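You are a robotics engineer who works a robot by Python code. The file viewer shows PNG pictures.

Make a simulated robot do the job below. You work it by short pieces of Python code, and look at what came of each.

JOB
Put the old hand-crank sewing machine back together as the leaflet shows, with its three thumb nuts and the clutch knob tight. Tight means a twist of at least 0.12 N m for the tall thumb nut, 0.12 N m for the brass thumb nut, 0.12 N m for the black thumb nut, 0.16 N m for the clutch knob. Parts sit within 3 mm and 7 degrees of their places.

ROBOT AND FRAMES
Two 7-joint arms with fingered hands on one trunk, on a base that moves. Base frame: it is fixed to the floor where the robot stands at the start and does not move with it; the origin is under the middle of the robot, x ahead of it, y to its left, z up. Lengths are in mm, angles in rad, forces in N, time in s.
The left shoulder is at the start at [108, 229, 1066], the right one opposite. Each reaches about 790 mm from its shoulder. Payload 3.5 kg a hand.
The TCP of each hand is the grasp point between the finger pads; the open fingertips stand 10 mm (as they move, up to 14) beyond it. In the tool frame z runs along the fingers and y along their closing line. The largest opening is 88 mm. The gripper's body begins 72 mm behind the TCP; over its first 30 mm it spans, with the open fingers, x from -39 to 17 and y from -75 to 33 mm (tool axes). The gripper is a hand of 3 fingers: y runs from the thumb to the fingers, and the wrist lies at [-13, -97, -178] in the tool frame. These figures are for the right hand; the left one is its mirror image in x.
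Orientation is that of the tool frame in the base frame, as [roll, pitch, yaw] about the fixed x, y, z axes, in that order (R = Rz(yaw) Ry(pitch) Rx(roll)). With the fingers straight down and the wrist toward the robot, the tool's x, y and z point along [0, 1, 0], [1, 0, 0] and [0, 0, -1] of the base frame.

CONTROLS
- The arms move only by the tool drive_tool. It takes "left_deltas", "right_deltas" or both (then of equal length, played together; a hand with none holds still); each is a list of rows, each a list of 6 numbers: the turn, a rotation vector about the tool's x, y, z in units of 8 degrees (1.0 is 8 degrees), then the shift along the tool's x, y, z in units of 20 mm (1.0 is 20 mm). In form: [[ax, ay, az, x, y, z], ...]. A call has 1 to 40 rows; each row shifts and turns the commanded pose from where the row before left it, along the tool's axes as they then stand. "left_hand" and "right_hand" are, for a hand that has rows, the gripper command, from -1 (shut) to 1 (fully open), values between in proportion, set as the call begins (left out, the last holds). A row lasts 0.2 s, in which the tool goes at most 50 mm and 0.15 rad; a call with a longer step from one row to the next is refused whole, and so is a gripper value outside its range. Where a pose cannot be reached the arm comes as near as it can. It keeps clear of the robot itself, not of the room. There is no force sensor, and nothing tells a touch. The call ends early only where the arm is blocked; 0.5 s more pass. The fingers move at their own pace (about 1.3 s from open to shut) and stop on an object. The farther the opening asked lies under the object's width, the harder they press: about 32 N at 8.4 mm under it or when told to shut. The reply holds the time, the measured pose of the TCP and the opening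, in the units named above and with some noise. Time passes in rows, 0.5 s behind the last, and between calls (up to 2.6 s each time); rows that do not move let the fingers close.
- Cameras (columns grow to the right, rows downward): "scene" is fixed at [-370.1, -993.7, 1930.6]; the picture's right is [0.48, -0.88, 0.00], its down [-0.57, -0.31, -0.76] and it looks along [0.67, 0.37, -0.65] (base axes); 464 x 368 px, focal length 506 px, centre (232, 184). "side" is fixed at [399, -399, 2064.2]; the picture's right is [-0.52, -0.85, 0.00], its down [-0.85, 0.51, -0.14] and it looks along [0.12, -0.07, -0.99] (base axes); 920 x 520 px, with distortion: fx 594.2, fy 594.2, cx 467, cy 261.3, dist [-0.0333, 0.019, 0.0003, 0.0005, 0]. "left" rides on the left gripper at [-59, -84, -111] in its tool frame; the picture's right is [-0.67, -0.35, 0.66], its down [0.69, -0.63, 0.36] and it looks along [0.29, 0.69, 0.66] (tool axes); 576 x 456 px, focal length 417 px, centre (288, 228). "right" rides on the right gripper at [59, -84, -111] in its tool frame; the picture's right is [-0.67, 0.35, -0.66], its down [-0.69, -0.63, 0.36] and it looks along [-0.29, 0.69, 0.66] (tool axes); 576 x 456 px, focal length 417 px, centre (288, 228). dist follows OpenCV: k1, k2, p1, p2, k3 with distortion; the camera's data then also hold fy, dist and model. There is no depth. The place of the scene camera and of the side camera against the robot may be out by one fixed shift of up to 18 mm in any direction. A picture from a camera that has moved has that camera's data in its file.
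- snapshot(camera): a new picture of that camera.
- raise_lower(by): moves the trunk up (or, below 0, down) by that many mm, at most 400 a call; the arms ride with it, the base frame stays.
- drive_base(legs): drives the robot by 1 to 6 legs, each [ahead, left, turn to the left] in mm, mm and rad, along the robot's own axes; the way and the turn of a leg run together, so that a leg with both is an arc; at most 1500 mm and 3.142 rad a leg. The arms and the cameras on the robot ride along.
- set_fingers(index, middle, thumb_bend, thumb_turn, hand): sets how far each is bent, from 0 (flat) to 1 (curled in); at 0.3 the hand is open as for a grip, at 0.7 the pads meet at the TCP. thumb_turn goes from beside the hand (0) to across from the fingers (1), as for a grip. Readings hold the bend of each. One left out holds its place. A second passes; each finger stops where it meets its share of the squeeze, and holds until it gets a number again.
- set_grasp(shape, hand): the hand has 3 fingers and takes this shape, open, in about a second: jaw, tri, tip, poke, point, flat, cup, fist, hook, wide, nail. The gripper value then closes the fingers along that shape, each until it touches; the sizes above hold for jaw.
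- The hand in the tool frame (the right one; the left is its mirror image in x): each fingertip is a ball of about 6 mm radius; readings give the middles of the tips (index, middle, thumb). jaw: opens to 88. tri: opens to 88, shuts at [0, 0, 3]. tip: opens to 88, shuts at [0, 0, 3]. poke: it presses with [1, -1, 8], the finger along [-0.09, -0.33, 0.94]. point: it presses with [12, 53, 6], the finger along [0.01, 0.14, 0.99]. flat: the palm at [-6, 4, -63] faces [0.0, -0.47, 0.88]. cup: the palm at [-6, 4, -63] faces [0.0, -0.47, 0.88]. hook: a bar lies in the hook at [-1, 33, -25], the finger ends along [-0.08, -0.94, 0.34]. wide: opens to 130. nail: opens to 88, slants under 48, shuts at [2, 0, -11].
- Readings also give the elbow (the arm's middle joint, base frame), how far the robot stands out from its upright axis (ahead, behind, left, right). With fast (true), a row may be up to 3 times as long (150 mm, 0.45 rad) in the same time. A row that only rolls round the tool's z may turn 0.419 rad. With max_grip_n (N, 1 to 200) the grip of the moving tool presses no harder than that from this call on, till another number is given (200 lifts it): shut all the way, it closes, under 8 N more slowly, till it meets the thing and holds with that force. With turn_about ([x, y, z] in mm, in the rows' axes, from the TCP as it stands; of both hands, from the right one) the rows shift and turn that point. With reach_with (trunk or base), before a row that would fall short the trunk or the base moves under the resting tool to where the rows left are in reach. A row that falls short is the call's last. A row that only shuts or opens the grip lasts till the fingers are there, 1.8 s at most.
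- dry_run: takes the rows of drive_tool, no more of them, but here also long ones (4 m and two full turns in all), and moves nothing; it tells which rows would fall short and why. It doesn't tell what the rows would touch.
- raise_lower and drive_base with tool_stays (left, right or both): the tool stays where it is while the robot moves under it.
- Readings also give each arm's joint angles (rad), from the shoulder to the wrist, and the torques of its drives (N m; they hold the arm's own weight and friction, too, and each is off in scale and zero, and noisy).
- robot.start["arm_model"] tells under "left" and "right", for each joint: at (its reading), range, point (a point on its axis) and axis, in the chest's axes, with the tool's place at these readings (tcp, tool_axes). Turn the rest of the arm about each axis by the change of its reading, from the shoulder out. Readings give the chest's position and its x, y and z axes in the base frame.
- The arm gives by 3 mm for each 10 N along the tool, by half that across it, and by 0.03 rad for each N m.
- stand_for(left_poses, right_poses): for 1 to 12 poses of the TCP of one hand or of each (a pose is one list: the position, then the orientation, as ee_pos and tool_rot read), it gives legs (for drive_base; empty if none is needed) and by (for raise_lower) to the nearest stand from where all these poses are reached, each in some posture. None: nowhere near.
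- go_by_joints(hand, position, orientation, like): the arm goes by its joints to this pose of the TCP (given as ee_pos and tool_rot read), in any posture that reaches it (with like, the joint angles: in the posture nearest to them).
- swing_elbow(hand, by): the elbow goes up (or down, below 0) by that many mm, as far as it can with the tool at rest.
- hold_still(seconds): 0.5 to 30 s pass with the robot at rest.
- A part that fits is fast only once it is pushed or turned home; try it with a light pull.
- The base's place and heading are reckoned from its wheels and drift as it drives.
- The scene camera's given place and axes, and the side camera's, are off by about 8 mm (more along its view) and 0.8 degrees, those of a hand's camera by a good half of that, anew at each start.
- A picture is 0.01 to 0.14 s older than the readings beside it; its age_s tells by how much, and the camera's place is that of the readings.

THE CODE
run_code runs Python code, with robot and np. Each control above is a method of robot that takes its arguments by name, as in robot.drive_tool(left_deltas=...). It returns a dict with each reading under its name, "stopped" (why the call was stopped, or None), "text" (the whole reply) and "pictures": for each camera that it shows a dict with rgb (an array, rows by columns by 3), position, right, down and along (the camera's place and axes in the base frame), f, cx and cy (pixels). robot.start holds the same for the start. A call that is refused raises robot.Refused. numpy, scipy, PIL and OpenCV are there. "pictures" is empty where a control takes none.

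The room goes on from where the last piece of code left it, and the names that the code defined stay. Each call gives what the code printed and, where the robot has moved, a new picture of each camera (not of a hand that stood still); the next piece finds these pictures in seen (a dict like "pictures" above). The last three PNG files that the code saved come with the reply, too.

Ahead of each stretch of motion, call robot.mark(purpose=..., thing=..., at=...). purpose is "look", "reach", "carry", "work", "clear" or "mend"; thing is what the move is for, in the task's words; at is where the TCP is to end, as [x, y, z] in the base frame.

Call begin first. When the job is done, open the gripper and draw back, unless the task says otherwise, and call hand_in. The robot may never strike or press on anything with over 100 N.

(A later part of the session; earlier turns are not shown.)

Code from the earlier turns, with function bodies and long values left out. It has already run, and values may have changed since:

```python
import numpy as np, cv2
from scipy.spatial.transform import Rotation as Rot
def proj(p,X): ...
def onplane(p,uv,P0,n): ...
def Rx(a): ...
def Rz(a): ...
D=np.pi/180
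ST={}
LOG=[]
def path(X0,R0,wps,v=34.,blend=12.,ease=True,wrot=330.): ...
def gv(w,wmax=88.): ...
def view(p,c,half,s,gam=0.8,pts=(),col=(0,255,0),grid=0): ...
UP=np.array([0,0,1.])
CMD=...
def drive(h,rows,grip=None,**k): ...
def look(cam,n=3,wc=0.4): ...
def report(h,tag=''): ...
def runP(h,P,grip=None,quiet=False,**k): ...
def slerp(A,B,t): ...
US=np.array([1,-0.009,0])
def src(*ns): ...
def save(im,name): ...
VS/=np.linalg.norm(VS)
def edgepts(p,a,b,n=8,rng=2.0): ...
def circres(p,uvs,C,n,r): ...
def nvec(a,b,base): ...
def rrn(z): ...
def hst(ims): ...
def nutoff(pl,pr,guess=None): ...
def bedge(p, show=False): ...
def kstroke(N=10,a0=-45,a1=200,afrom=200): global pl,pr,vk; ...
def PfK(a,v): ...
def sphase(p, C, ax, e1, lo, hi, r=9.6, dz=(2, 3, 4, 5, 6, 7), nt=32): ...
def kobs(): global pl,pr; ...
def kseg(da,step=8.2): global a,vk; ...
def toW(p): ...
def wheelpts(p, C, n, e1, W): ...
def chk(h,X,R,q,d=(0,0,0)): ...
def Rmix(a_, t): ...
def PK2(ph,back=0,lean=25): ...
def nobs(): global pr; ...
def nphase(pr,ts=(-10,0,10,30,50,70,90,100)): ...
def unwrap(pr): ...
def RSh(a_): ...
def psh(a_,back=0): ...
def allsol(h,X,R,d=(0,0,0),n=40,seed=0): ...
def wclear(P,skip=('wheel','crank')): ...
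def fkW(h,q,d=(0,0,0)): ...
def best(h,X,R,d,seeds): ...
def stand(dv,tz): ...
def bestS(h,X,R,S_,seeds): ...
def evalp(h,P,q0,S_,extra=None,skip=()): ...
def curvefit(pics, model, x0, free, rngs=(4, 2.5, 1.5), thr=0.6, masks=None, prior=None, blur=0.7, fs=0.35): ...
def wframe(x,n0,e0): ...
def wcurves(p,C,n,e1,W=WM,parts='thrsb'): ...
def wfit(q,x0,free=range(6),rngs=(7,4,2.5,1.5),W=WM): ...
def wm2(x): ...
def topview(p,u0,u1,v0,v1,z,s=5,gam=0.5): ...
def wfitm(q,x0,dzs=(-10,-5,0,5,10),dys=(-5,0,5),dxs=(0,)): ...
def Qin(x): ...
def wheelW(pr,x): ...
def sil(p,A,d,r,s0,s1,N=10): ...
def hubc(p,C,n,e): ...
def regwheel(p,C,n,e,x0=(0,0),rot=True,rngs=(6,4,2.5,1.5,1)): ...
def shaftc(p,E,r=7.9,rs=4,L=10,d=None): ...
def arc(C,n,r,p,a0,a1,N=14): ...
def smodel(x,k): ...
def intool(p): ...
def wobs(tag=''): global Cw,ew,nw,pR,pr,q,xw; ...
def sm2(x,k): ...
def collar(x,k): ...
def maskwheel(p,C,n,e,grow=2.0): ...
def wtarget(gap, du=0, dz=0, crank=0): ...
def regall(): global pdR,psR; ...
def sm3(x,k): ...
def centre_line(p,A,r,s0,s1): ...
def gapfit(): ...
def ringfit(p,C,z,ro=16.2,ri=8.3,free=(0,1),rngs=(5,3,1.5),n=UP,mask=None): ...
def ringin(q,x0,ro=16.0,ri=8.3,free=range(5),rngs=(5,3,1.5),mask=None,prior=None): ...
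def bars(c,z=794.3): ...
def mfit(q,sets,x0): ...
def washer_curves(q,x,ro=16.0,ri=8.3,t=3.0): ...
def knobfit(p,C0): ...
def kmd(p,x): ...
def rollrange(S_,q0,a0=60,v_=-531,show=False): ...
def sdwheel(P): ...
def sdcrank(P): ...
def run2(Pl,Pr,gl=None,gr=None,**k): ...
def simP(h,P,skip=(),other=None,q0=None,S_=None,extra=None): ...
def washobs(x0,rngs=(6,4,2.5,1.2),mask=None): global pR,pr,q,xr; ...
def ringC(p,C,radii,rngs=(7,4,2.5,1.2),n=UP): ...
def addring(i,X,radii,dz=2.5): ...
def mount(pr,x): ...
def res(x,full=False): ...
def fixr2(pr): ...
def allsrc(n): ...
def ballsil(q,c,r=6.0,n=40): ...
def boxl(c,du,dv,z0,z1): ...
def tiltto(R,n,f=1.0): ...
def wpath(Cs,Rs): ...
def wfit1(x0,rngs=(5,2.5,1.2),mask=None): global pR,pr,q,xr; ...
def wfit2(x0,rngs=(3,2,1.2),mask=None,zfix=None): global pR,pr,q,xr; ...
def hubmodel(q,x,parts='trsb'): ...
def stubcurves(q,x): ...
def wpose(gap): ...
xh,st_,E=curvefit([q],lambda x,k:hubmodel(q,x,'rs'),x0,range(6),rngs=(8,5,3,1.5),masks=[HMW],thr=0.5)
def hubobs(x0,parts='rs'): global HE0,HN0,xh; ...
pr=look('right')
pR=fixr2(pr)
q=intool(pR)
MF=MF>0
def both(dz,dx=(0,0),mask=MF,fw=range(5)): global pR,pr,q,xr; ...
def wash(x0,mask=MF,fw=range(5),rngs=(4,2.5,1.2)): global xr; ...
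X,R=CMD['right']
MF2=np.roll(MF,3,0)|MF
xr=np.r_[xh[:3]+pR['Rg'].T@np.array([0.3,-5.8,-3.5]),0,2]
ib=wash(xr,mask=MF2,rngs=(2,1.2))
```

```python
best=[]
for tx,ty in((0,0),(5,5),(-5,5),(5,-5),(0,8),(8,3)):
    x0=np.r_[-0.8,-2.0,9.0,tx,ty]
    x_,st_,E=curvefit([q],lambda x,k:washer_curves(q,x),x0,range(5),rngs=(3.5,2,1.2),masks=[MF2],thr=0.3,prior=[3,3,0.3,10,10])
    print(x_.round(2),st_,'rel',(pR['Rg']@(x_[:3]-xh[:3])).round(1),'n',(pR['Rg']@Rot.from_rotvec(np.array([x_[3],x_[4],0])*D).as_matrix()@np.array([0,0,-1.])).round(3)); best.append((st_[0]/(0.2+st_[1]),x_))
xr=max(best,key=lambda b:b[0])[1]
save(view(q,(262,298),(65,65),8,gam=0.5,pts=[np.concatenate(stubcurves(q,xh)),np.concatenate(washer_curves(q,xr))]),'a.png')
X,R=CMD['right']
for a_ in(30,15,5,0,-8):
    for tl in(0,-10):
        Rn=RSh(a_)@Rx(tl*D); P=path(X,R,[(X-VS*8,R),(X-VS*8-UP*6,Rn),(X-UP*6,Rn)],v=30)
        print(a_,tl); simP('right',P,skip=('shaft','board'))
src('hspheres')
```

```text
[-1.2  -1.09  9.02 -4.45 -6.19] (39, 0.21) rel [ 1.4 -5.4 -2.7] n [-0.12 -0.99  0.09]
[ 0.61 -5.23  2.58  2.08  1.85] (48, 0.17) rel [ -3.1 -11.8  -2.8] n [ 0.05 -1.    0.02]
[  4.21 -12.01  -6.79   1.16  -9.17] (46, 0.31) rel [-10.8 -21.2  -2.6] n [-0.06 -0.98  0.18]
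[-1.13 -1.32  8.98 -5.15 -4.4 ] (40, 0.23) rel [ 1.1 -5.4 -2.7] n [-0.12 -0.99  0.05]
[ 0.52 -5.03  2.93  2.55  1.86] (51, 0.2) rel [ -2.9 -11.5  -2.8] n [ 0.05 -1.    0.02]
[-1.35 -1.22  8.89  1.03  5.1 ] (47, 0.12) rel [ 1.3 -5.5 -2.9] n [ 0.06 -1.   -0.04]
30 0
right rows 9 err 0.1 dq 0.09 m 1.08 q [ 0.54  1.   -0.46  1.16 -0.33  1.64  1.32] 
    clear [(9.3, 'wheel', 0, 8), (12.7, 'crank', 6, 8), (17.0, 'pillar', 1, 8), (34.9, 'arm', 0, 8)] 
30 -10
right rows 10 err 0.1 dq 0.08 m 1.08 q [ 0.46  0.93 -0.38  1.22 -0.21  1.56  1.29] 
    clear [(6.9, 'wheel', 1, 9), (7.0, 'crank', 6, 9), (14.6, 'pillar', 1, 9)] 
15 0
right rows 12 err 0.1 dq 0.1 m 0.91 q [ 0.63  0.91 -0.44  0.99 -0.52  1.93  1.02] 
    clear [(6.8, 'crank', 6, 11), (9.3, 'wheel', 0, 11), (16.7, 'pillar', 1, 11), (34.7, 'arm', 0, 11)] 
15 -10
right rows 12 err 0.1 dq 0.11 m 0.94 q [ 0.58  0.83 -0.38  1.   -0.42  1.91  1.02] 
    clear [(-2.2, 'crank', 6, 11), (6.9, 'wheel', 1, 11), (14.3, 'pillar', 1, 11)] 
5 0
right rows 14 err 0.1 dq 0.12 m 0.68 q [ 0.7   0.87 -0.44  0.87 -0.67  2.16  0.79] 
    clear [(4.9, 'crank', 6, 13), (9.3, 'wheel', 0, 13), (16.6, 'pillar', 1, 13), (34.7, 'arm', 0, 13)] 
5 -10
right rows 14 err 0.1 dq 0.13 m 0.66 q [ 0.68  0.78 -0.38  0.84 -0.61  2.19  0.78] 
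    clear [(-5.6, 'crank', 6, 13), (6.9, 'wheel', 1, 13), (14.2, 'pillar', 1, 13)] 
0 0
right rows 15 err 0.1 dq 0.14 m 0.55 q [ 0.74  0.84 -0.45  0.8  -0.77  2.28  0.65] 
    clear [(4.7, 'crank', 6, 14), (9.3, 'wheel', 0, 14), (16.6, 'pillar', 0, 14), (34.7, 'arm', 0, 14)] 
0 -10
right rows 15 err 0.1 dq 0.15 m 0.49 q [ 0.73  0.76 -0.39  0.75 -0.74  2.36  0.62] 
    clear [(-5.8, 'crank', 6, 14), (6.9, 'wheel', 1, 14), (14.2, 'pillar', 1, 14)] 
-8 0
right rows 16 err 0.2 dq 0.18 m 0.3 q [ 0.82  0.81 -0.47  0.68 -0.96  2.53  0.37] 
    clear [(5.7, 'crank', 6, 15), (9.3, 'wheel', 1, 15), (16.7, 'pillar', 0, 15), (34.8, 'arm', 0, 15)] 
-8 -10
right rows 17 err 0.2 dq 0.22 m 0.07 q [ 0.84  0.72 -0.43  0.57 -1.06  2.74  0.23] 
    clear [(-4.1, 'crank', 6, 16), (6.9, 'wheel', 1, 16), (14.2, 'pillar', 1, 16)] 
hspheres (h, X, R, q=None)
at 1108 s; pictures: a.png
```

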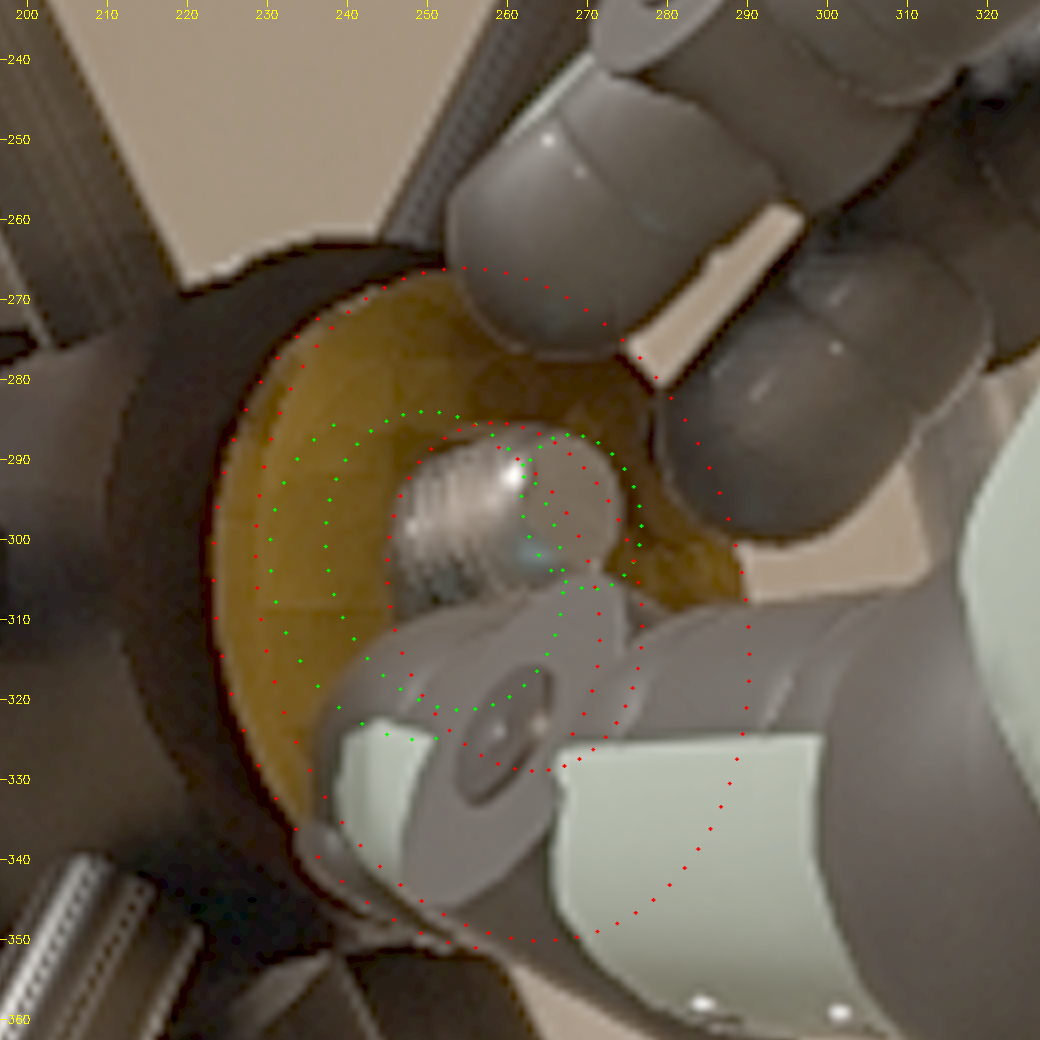

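```python
X,R=CMD['right']; AX=np.array([942.8,-513.0,1025.85]); GO=np.array([1.9,-0.2,-0.3])
Rn=R@Rz(10.3*D); print((Rn.T@UP).round(3))
Mt=np.array([-2.25,-0.25,0])
def fpose(zh,up,du=0): return AX-GO+UP*up+US*du-Rn@Mt-VS*zh,Rn
print(fpose(19,0.9)[0]-X)
P=[(X-VS*3.5,R),(X-VS*6.5,R),((X-VS*6.5+fpose(19,0.9)[0])/2,slerp(R,Rn,0.5)),fpose(19,0.9)]
Q,m,e,b=simP('right',P,skip=('shaft','board'))
runP('right',P,quiet=True)
drive('right',[[0]*6],grip=gv(9.6)); report('right')
pr=look('right'); pR=fixr2(pr); q=intool(pR)
hubobs(np.r_[pR['Rg'].T@(AX-UP*0.35-pR['Xg']),0.3,0,-2.7]); print(ST['right_fingertips'])
tips=np.array(ST['right_fingertips'])+[1.2,0.5,0]
print('tips rel axis',((tips-xh[:3])@pR['Rg'].T-UP*0.35).round(1).tolist())
xr=np.r_[xh[:3]+pR['Rg'].T@np.array([0.3,-6.3,-4]),0,0]
save(view(q,(262,298),(65,65),8,gam=0.5,pts=[np.concatenate(stubcurves(q,xh)),np.concatenate(washer_curves(q,xr)),np.concatenate([ballsil(q,t) for t in tips])]),'a.png')
```

```text
[ 0.95  0.3  -0.03]
[-3.19 -6.11  3.81]
right rows 4 err 0.1 dq 0.09 m 0.96 q [ 0.43  1.37 -0.59  1.53  0.03  1.05  2.05] 
    clear [(12.5, 'wheel', 0, 0), (20.9, 'pillar', 0, 0)] 
right t 1109.6 cmd [ 940.3 -531.7 1029.3] rd [ 2.1  0.  -0.3] G [ 2.8 -0.  -0.1] rot [ 0.   0.2 -0. ] w 12.5 tq [7.11, 12.16, 6.12, 1.42, 0.44, 0.4, -0.02]
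hub [-3.06 -0.38 17.99  0.73  0.47 -3.01] (130, 0.37) W [ 942.3 -513.8 1025.6]
[[7.6, 16.4, 4.0], [-6.6, 3.8, -1.0], [-0.7, -8.1, 0.6]]
tips rel axis [[12.9, -13.5, 16.6], [5.2, -19.0, -0.6], [-8.0, -17.4, 1.4]]
at 1110 s; pictures: scene, right, side, a.png
```

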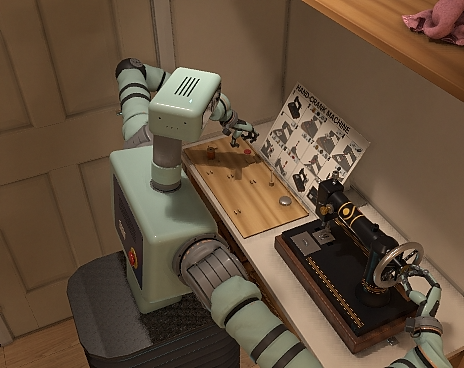

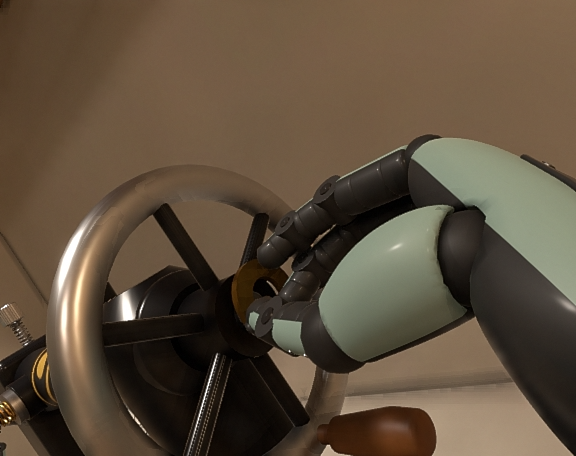

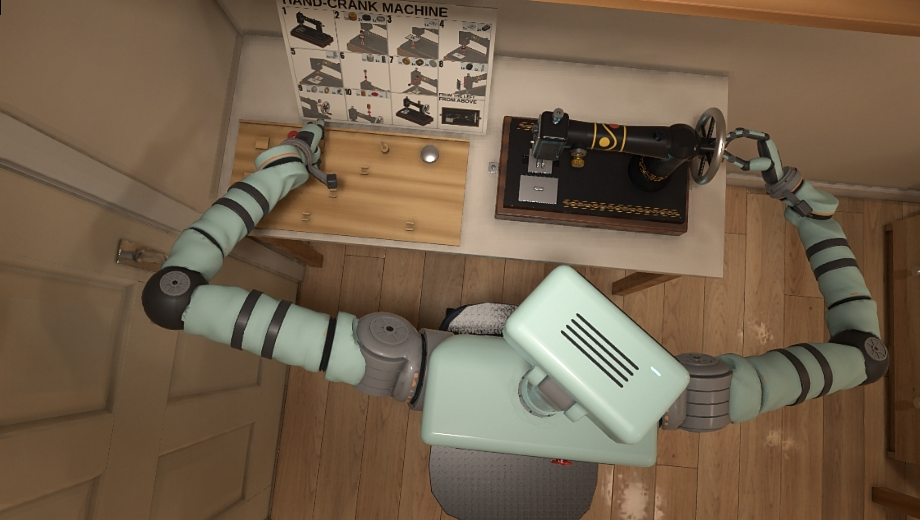

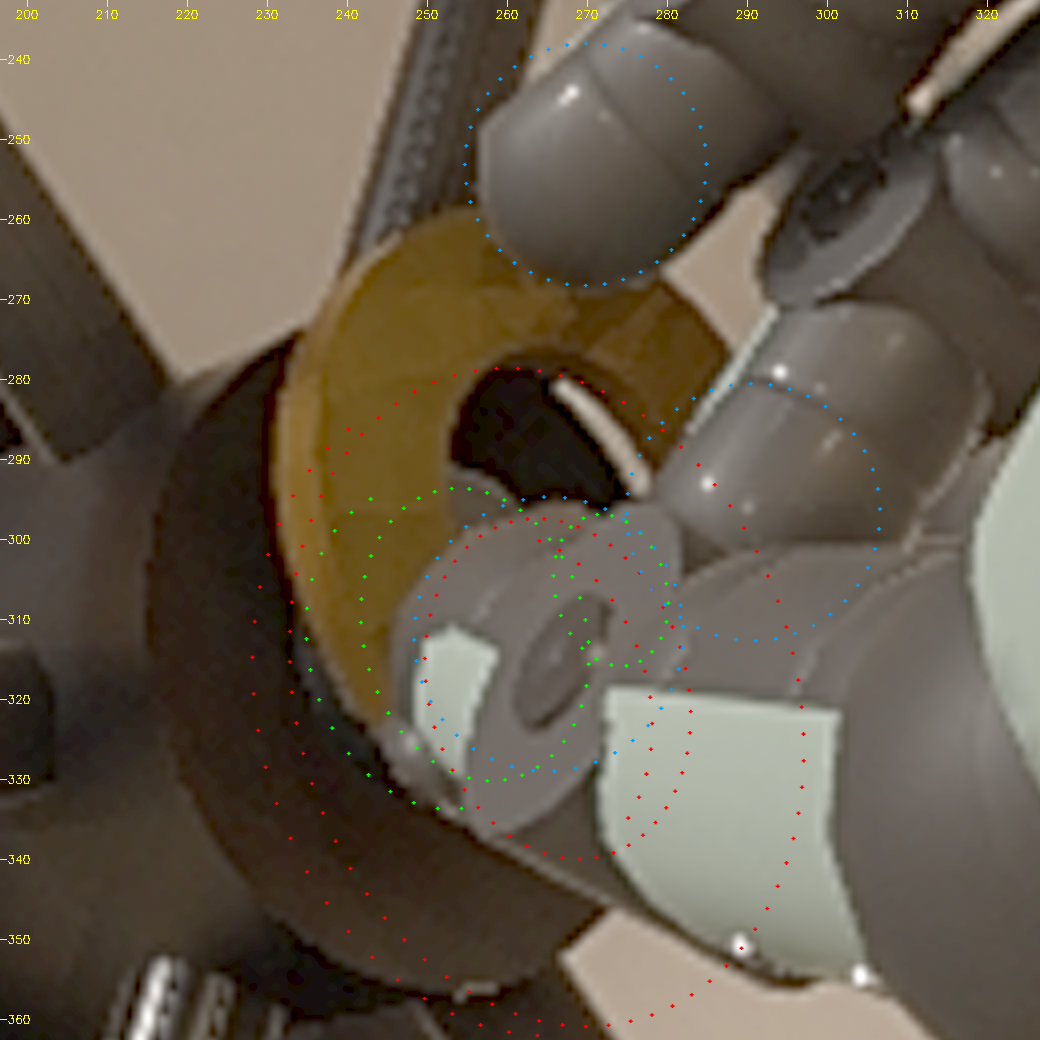

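```python
M3=np.zeros((456,576),np.uint8)
cv2.fillPoly(M3,[np.array([(254,245),(270,228),(330,180),(576,130),(576,456),(300,370),(256,340),(242,326),(244,308),(254,297),(268,294),(276,293),(286,277),(279,270),(268,272),(258,265)])],1); M3=M3>0
best=[]
for z_ in(5,8,11):
  for tx,ty in((0,0),(8,8),(-8,8),(8,-8),(-8,-8)):
    x0=np.r_[onplane(q,(267,297),np.array([0,0,z_]),UP),tx,ty]
    x_,st_,E=curvefit([q],lambda x,k:washer_curves(q,x),x0,range(5),rngs=(4,2.5,1.2),masks=[M3],thr=0.3,prior=[3,3,1,10,10])
    best.append((st_[0]/(0.2+st_[1]),x_,st_))
best.sort(key=lambda b:-b[0])
for sc_,x_,st_ in best[:6]: print(x_.round(2),st_,'rel',(pR['Rg']@(x_[:3]-xh[:3])).round(1),'n',(pR['Rg']@Rot.from_rotvec(np.array([x_[3],x_[4],0])*D).as_matrix()@np.array([0,0,-1.])).round(3))
xr=best[0][1]
ps=look('side'); pc_=look('scene')
save(hst([view(q,(262,298),(55,55),9,gam=0.5,pts=[np.concatenate(stubcurves(q,xh)),np.concatenate(washer_curves(q,xr))]),view(ps,(735,148),(35,35),14,gam=0.6)]),'a.png')
for s in LOG[-4:]: print(s['clock'],s['right_width'],s['right_fingertips'],s['right_bend'],s['right_joint torques'])
```

```text
[-1.41  3.35  7.7   5.65  2.27] (54, 0.19) rel [  3.1 -10.2   3. ] n [ 0.11 -0.99  0.02]
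[-1.26  3.09  7.35  5.67  2.53] (53, 0.2) rel [  2.8 -10.6   3.1] n [ 0.11 -0.99  0.02]
[-1.57  3.67  8.14  5.37  2.47] (53, 0.2) rel [ 3.4 -9.8  2.9] n [ 0.1  -0.99  0.01]
[-1.57  3.64  8.09  5.74  2.02] (54, 0.21) rel [ 3.4 -9.8  2.9] n [ 0.11 -0.99  0.03]
[-1.01  2.55  6.52  6.06  1.72] (51, 0.19) rel [  2.2 -11.4   3.2] n [ 0.11 -0.99  0.03]
[-1.18  3.51  8.07 -2.53 -5.08] (47, 0.24) rel [ 3.1 -9.8  3.2] n [-0.07 -0.99  0.1 ]
1106.1 13.0 [[8.0, 13.4, 2.9], [-7.3, 12.3, 3.4], [0.1, -13.7, 3.3]] [0.63, 0.64, 0.65, 1.0] [7.24, 10.41, 5.07, 2.24, 0.01, 0.35, -0.03]
1107.4 13.2 [[7.4, 11.9, 3.7], [-7.3, 12.3, 3.4], [-0.6, -13.9, 3.4]] [0.64, 0.64, 0.64, 1.0] [9.2, 10.99, 6.01, 3.51, 0.43, 0.72, 0.06]
1108.9 15.4 [[6.8, 13.5, 2.3], [-6.6, 13.0, 3.7], [0.8, -13.7, 1.5]] [0.63, 0.64, 0.62, 1.0] [7.75, 11.21, 5.75, 0.91, 0.42, 0.49, 0.03]
1109.6 12.5 [[7.6, 16.4, 4.0], [-6.6, 3.8, -1.0], [-0.7, -8.1, 0.6]] [0.59, 0.72, 0.65, 1.0] [7.11, 12.16, 6.12, 1.42, 0.44, 0.4, -0.02]
at 1110 s; pictures: a.png
```

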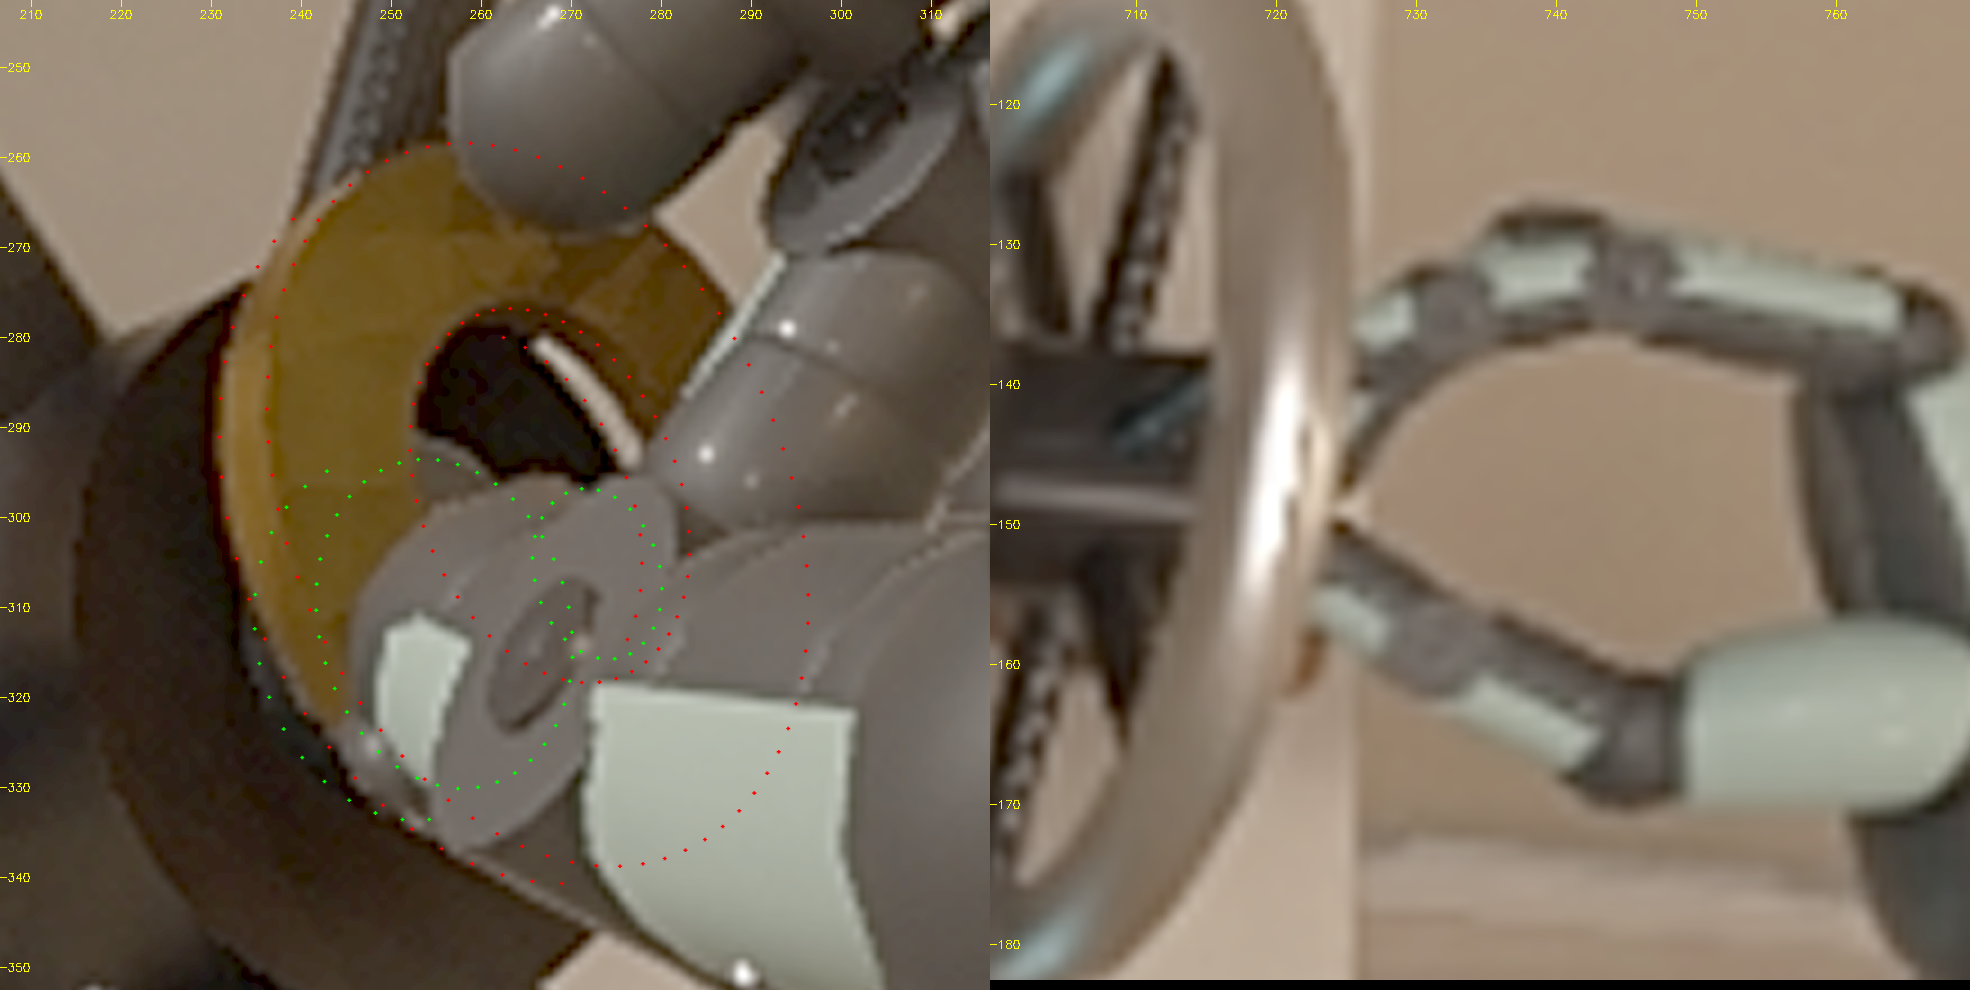

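```python
drive('right',[[0]*6],grip=gv(19.5)); report('right')
def seeall(x0h=None,rel0=(0,-8,-4),tilts=((0,0),(6,6),(-6,6),(6,-6),(-6,-6)),dzs=(-2,0,2),show=True):
    global pr,pR,q,xr,tips,MT
    pr=look('right'); pR=fixr2(pr); q=intool(pR)
    hubobs(np.r_[pR['Rg'].T@(AX-UP*0.35-pR['Xg']),0.3,0,-2.7])
    tips=np.array(ST['right_fingertips'])+[1.2,0.5,0]
    print('tips',ST['right_fingertips'],'rel axis',((tips-xh[:3])@pR['Rg'].T-UP*0.35).round(1).tolist())
    a_=q['rgb'].astype(np.float32); br=cv2.GaussianBlur((a_[...,0]-a_[...,2])/(a_.sum(2)+20),(0,0),0.8)
    # mask: fingers, drawn as capsules running back from the tips
    MT=np.zeros((456,576),np.uint8)
    for t,back,r_ in zip(tips,([2,14,-30],[-2,14,-30],[0,-14,-30]),(6.6,6.6,7.4)):
        for s_ in np.linspace(0,1.3,14):
            c=t+np.array(back)*s_; u=proj(q,c).ravel(); cv2.circle(MT,(int(round(u[0])),int(round(u[1]))),int(round((r_+s_*1.5)*q['f']/((c-q['position'])@q['along']))),1,-1)
    MT=MT>0; best=[]
    for dz in dzs:
        for tx,ty in tilts:
            x0=np.r_[xh[:3]+pR['Rg'].T@(np.array(rel0)+[0,dz,0]),tx,ty]
            try: x_,st_,E=curvefit([q],lambda x,k:washer_curves(q,x),x0,range(5),rngs=(4,2.5,1.2),masks=[MT],thr=0.3,prior=[3,3,1.5,10,10])
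            except Exception as e_: continue
            best.append((st_[0]/(0.2+st_[1]),x_,st_))
    best.sort(key=lambda b:-b[0])
    for sc_,x_,st_ in best[:4]: print(x_.round(2),st_,'rel',(pR['Rg']@(x_[:3]-xh[:3])-UP*0.35).round(1),'n',(pR['Rg']@Rot.from_rotvec(np.array([x_[3],x_[4],0])*D).as_matrix()@np.array([0,0,-1.])).round(3))
    xr=best[0][1]
    save(hst([view(q,(262,300),(60,60),8,gam=0.5,pts=[np.concatenate(stubcurves(q,xh)),np.concatenate(washer_curves(q,xr))]),view(q,(262,300),(60,60),8,gam=0.5)]),'a.png')
seeall()
```

```text
right t 1110.6 cmd [ 940.3 -531.7 1029.3] rd [ 2.1  0.1 -0.1] G [2.8 0.1 0.2] rot [-0.   0.1 -0. ] w 19.0 tq [7.23, 11.64, 5.92, 1.24, 0.35, 0.42, -0.01]
hub [-3.32 -0.31 17.92  0.66  0.46 -3.03] (136, 0.36) W [ 942.5 -513.8 1025.5]
tips [[8.4, 15.5, 2.6], [-6.7, 16.2, 3.1], [-0.1, -16.4, 2.9]] rel axis [[11.6, -14.8, 17.3], [16.9, -14.7, 3.1], [-16.2, -15.0, -0.4]]
[-6.89 -2.28  8.41  0.77  0.78] (58, 0.15) rel [-0.8 -9.6 -4.1] n [ 0.02 -1.    0.02]
[-7.16 -1.81  9.08  0.26  0.87] (58, 0.16) rel [-0.3 -9.  -4.2] n [ 0.01 -1.    0.01]
[-6.79 -2.49  8.19  0.59  1.07] (56, 0.15) rel [-1.  -9.8 -4. ] n [ 0.01 -1.    0.01]
[-7.15 -1.88  9.06 -0.01  0.84] (56, 0.15) rel [-0.3 -9.  -4.2] n [ 0.   -1.    0.01]
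at 1111 s; pictures: scene, right, side, a.png
```

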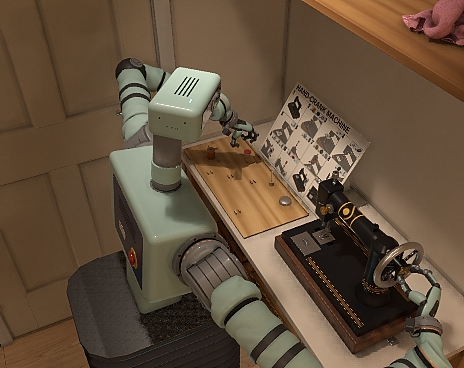

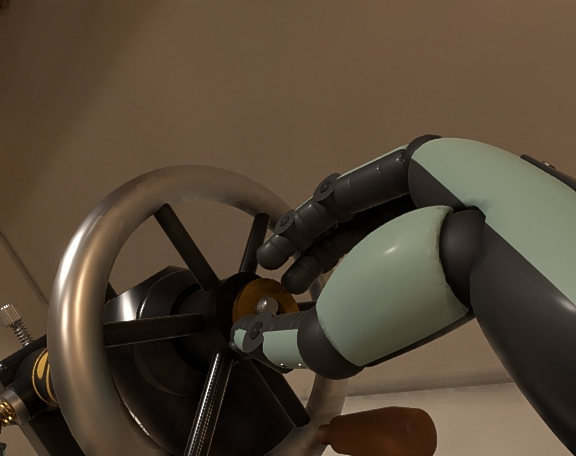

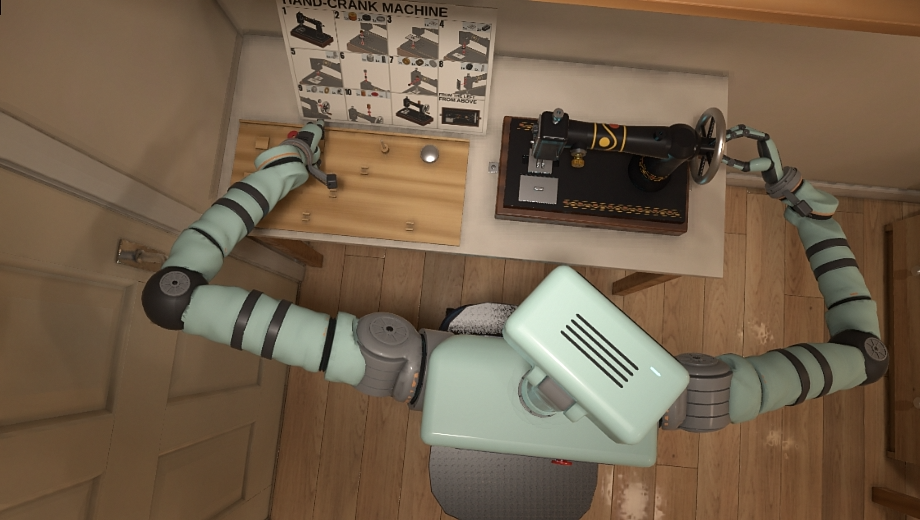

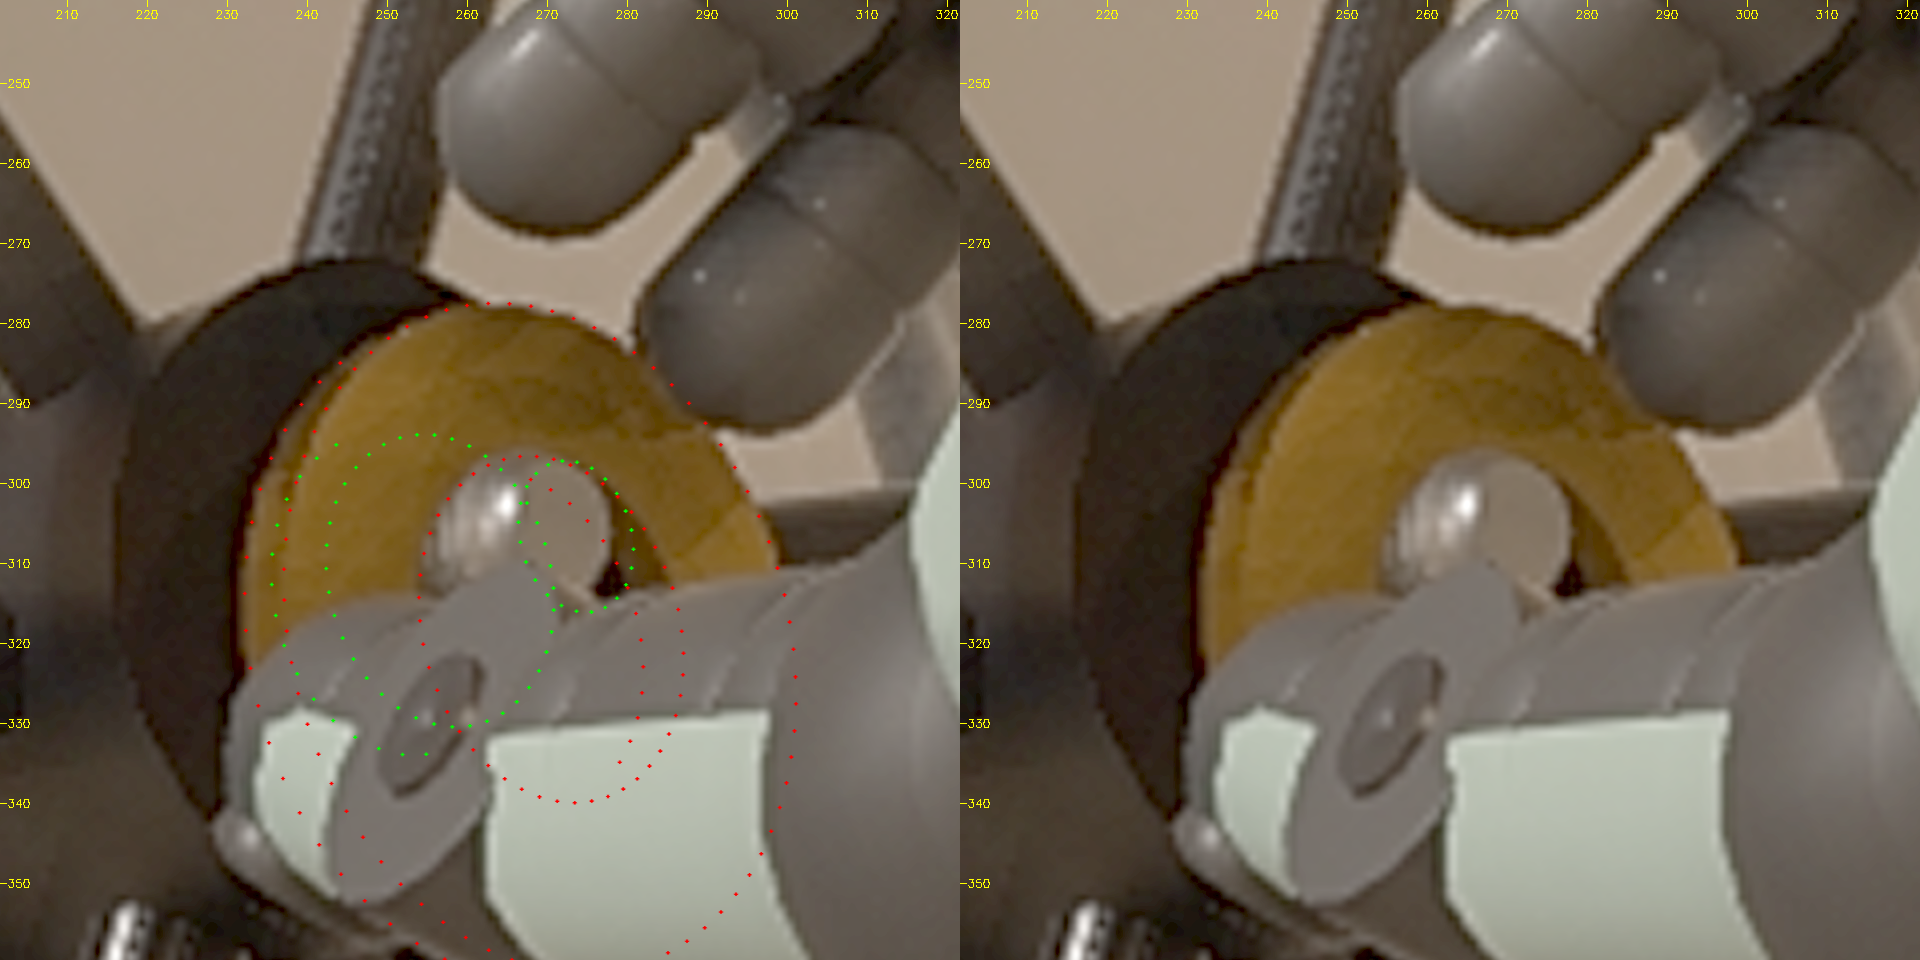

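```python
X,R=CMD['right']; d_=R@np.array([-8.75,-1.55,0]); d_-=VS*(d_@VS)
runP('right',[(X+d_*0.25-VS*0.6,R),(X+d_*0.65-VS*0.8,R),(X+d_*0.95-VS*0.3,R),(X+d_+VS*1.0,R),(X+d_+VS*2.0,R)])
seeall(rel0=(0,-7.5,-4.1),tilts=((0,0),(4,4),(-4,-4)),dzs=(-1,0,1))
```

```text
right t 1111.7 cmd [ 941.5 -529.7 1020.5] rd [ 0.6 -0.3 -0.7] G [ 1.1 -0.9 -0.1] rot [ 0.   0.1 -0.1] w 20.1 tq [7.88, 11.21, 5.77, 1.16, 0.35, 0.37, 0.03]
     q [ 0.43  1.35 -0.59  1.52  0.02  1.05  2.03]
hub [ 5.73  2.25 16.99  0.19 -0.05 -2.53] (149, 0.29) W [ 942.4 -513.  1025.9]
tips [[8.4, 15.5, 2.6], [-6.7, 16.2, 3.1], [-0.1, -16.4, 2.9]] rel axis [[11.9, -14.2, 7.9], [17.2, -14.1, -6.3], [-15.9, -14.3, -9.9]]
[ 2.22 -0.46  8.25 -1.51  5.14] (82, 0.17) rel [-1.5 -8.8 -4.3] n [ 0.   -1.   -0.07]
[ 2.27 -0.66  8.04 -1.02  4.98] (79, 0.16) rel [-1.7 -9.1 -4.3] n [ 0.01 -1.   -0.06]
[ 2.19 -0.45  8.28 -1.55  5.09] (82, 0.18) rel [-1.5 -8.8 -4.3] n [ 0.   -1.   -0.07]
[ 2.16 -0.37  8.39 -1.68  5.22] (82, 0.18) rel [-1.4 -8.7 -4.3] n [-0.   -1.   -0.07]
at 1112 s; pictures: scene, right, side, a.png
```

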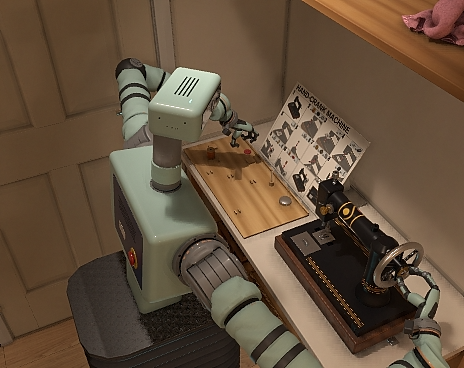

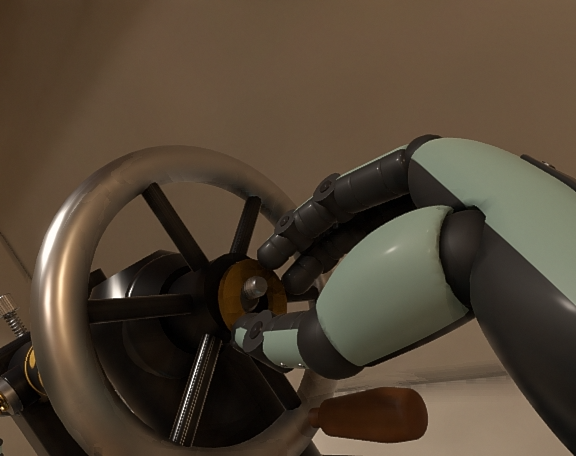

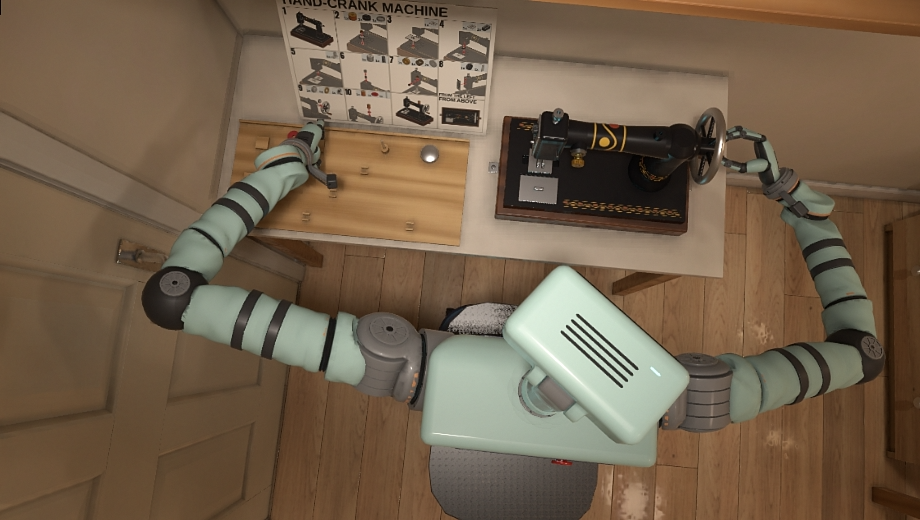

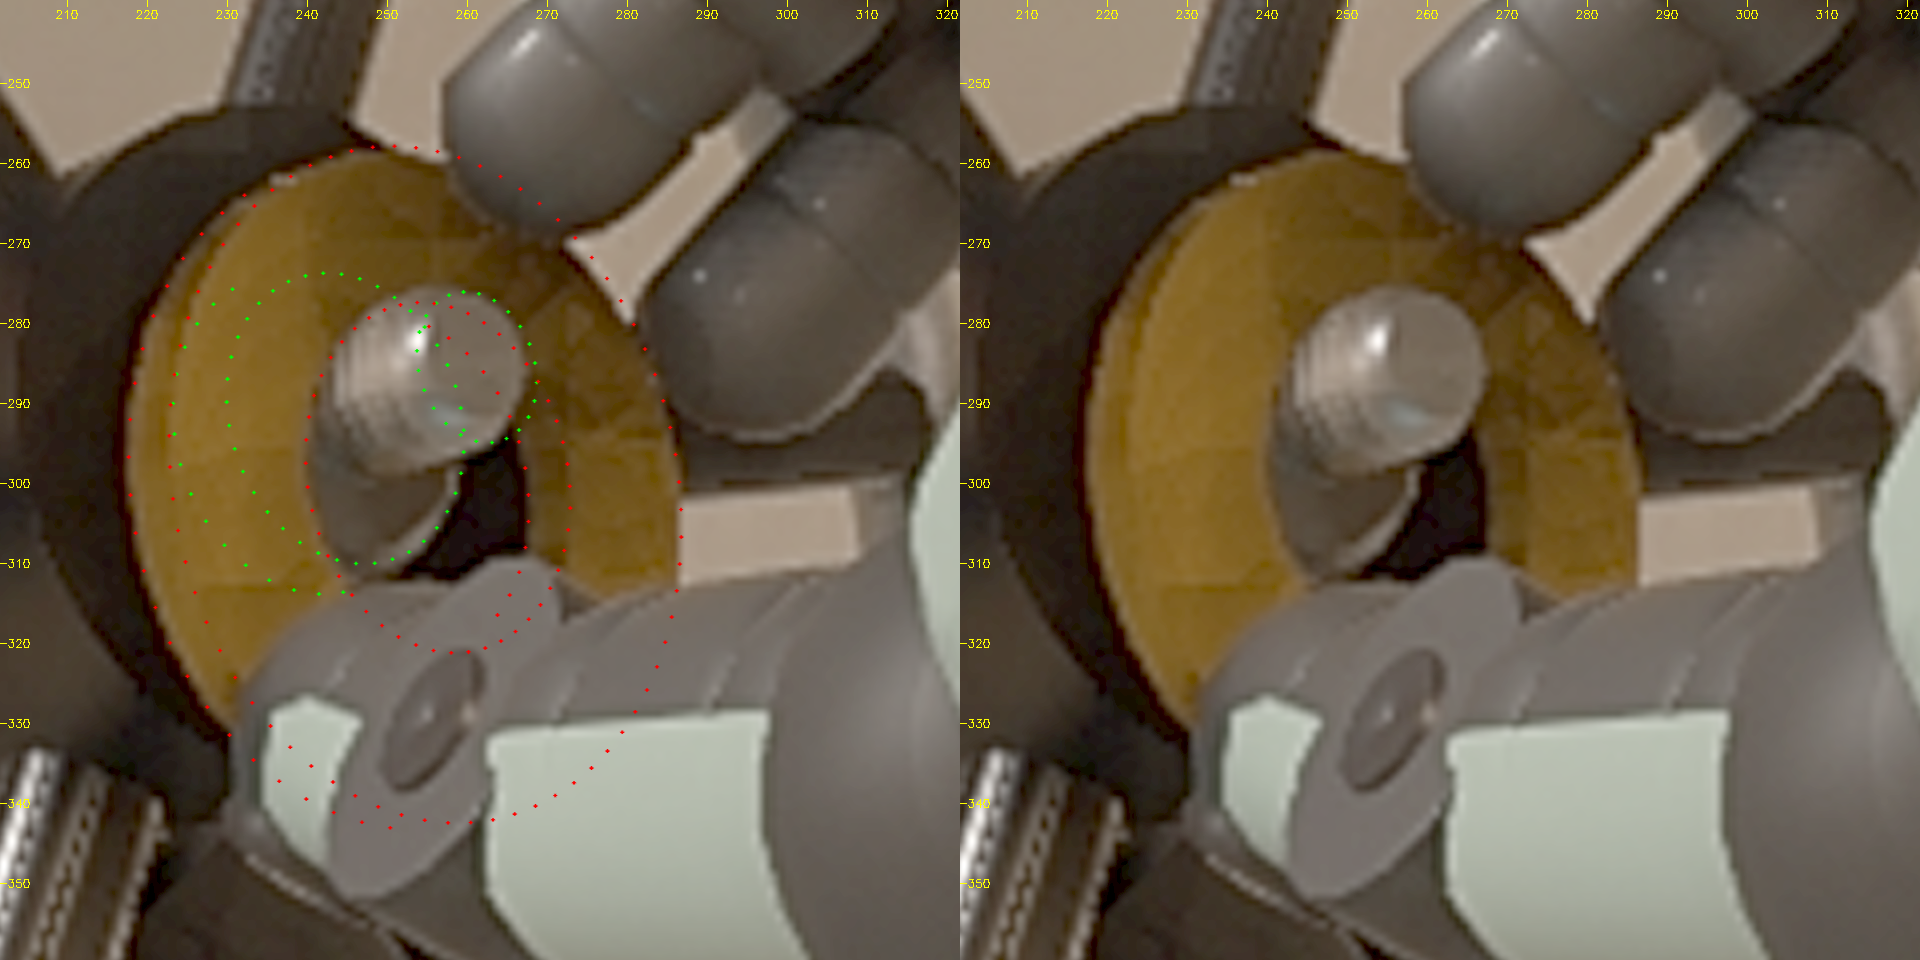

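```python
drive('right',[[0]*6],grip=gv(12.8),max_grip_n=5); report('right')
seeall(rel0=(0,-8,-4.1),tilts=((0,0),(4,4),(-4,-4),(0,5)),dzs=(-1,0,1))
```

```text
right t 1113.0 cmd [ 941.5 -529.7 1020.5] rd [ 0.8 -0.4 -0.7] G [ 1.2 -0.9 -0.2] rot [-0.   0.2 -0.1] w 13.0 tq [7.63, 11.52, 5.66, 1.22, 0.36, 0.42, 0.05]
hub [ 6.01  2.14 16.06  0.67 -0.79 -2.7 ] (150, 0.29) W [ 942.3 -513.9 1026.1]
tips [[7.0, 11.1, 3.0], [-8.2, 10.4, 1.9], [0.3, -8.5, 1.5]] rel axis [[8.3, -12.9, 5.0], [12.3, -14.4, -9.7], [-8.3, -14.8, -7.3]]
[2.03 0.03 9.36 3.13 3.9 ] (72, 0.18) rel [-0.8 -6.8 -4.6] n [ 0.07 -1.   -0.02]
[ 2.98 -1.44  6.41  1.65  2.87] (72, 0.24) rel [-2.5 -9.8 -4. ] n [ 0.04 -1.   -0.01]
[ 2.89 -1.36  6.52  1.37  2.63] (72, 0.24) rel [-2.4 -9.6 -4.1] n [ 0.04 -1.   -0.01]
[ 2.9  -1.32  6.59  1.48  2.73] (69, 0.24) rel [-2.4 -9.6 -4.1] n [ 0.04 -1.   -0.01]
at 1113 s; pictures: scene, right, side, a.png
```

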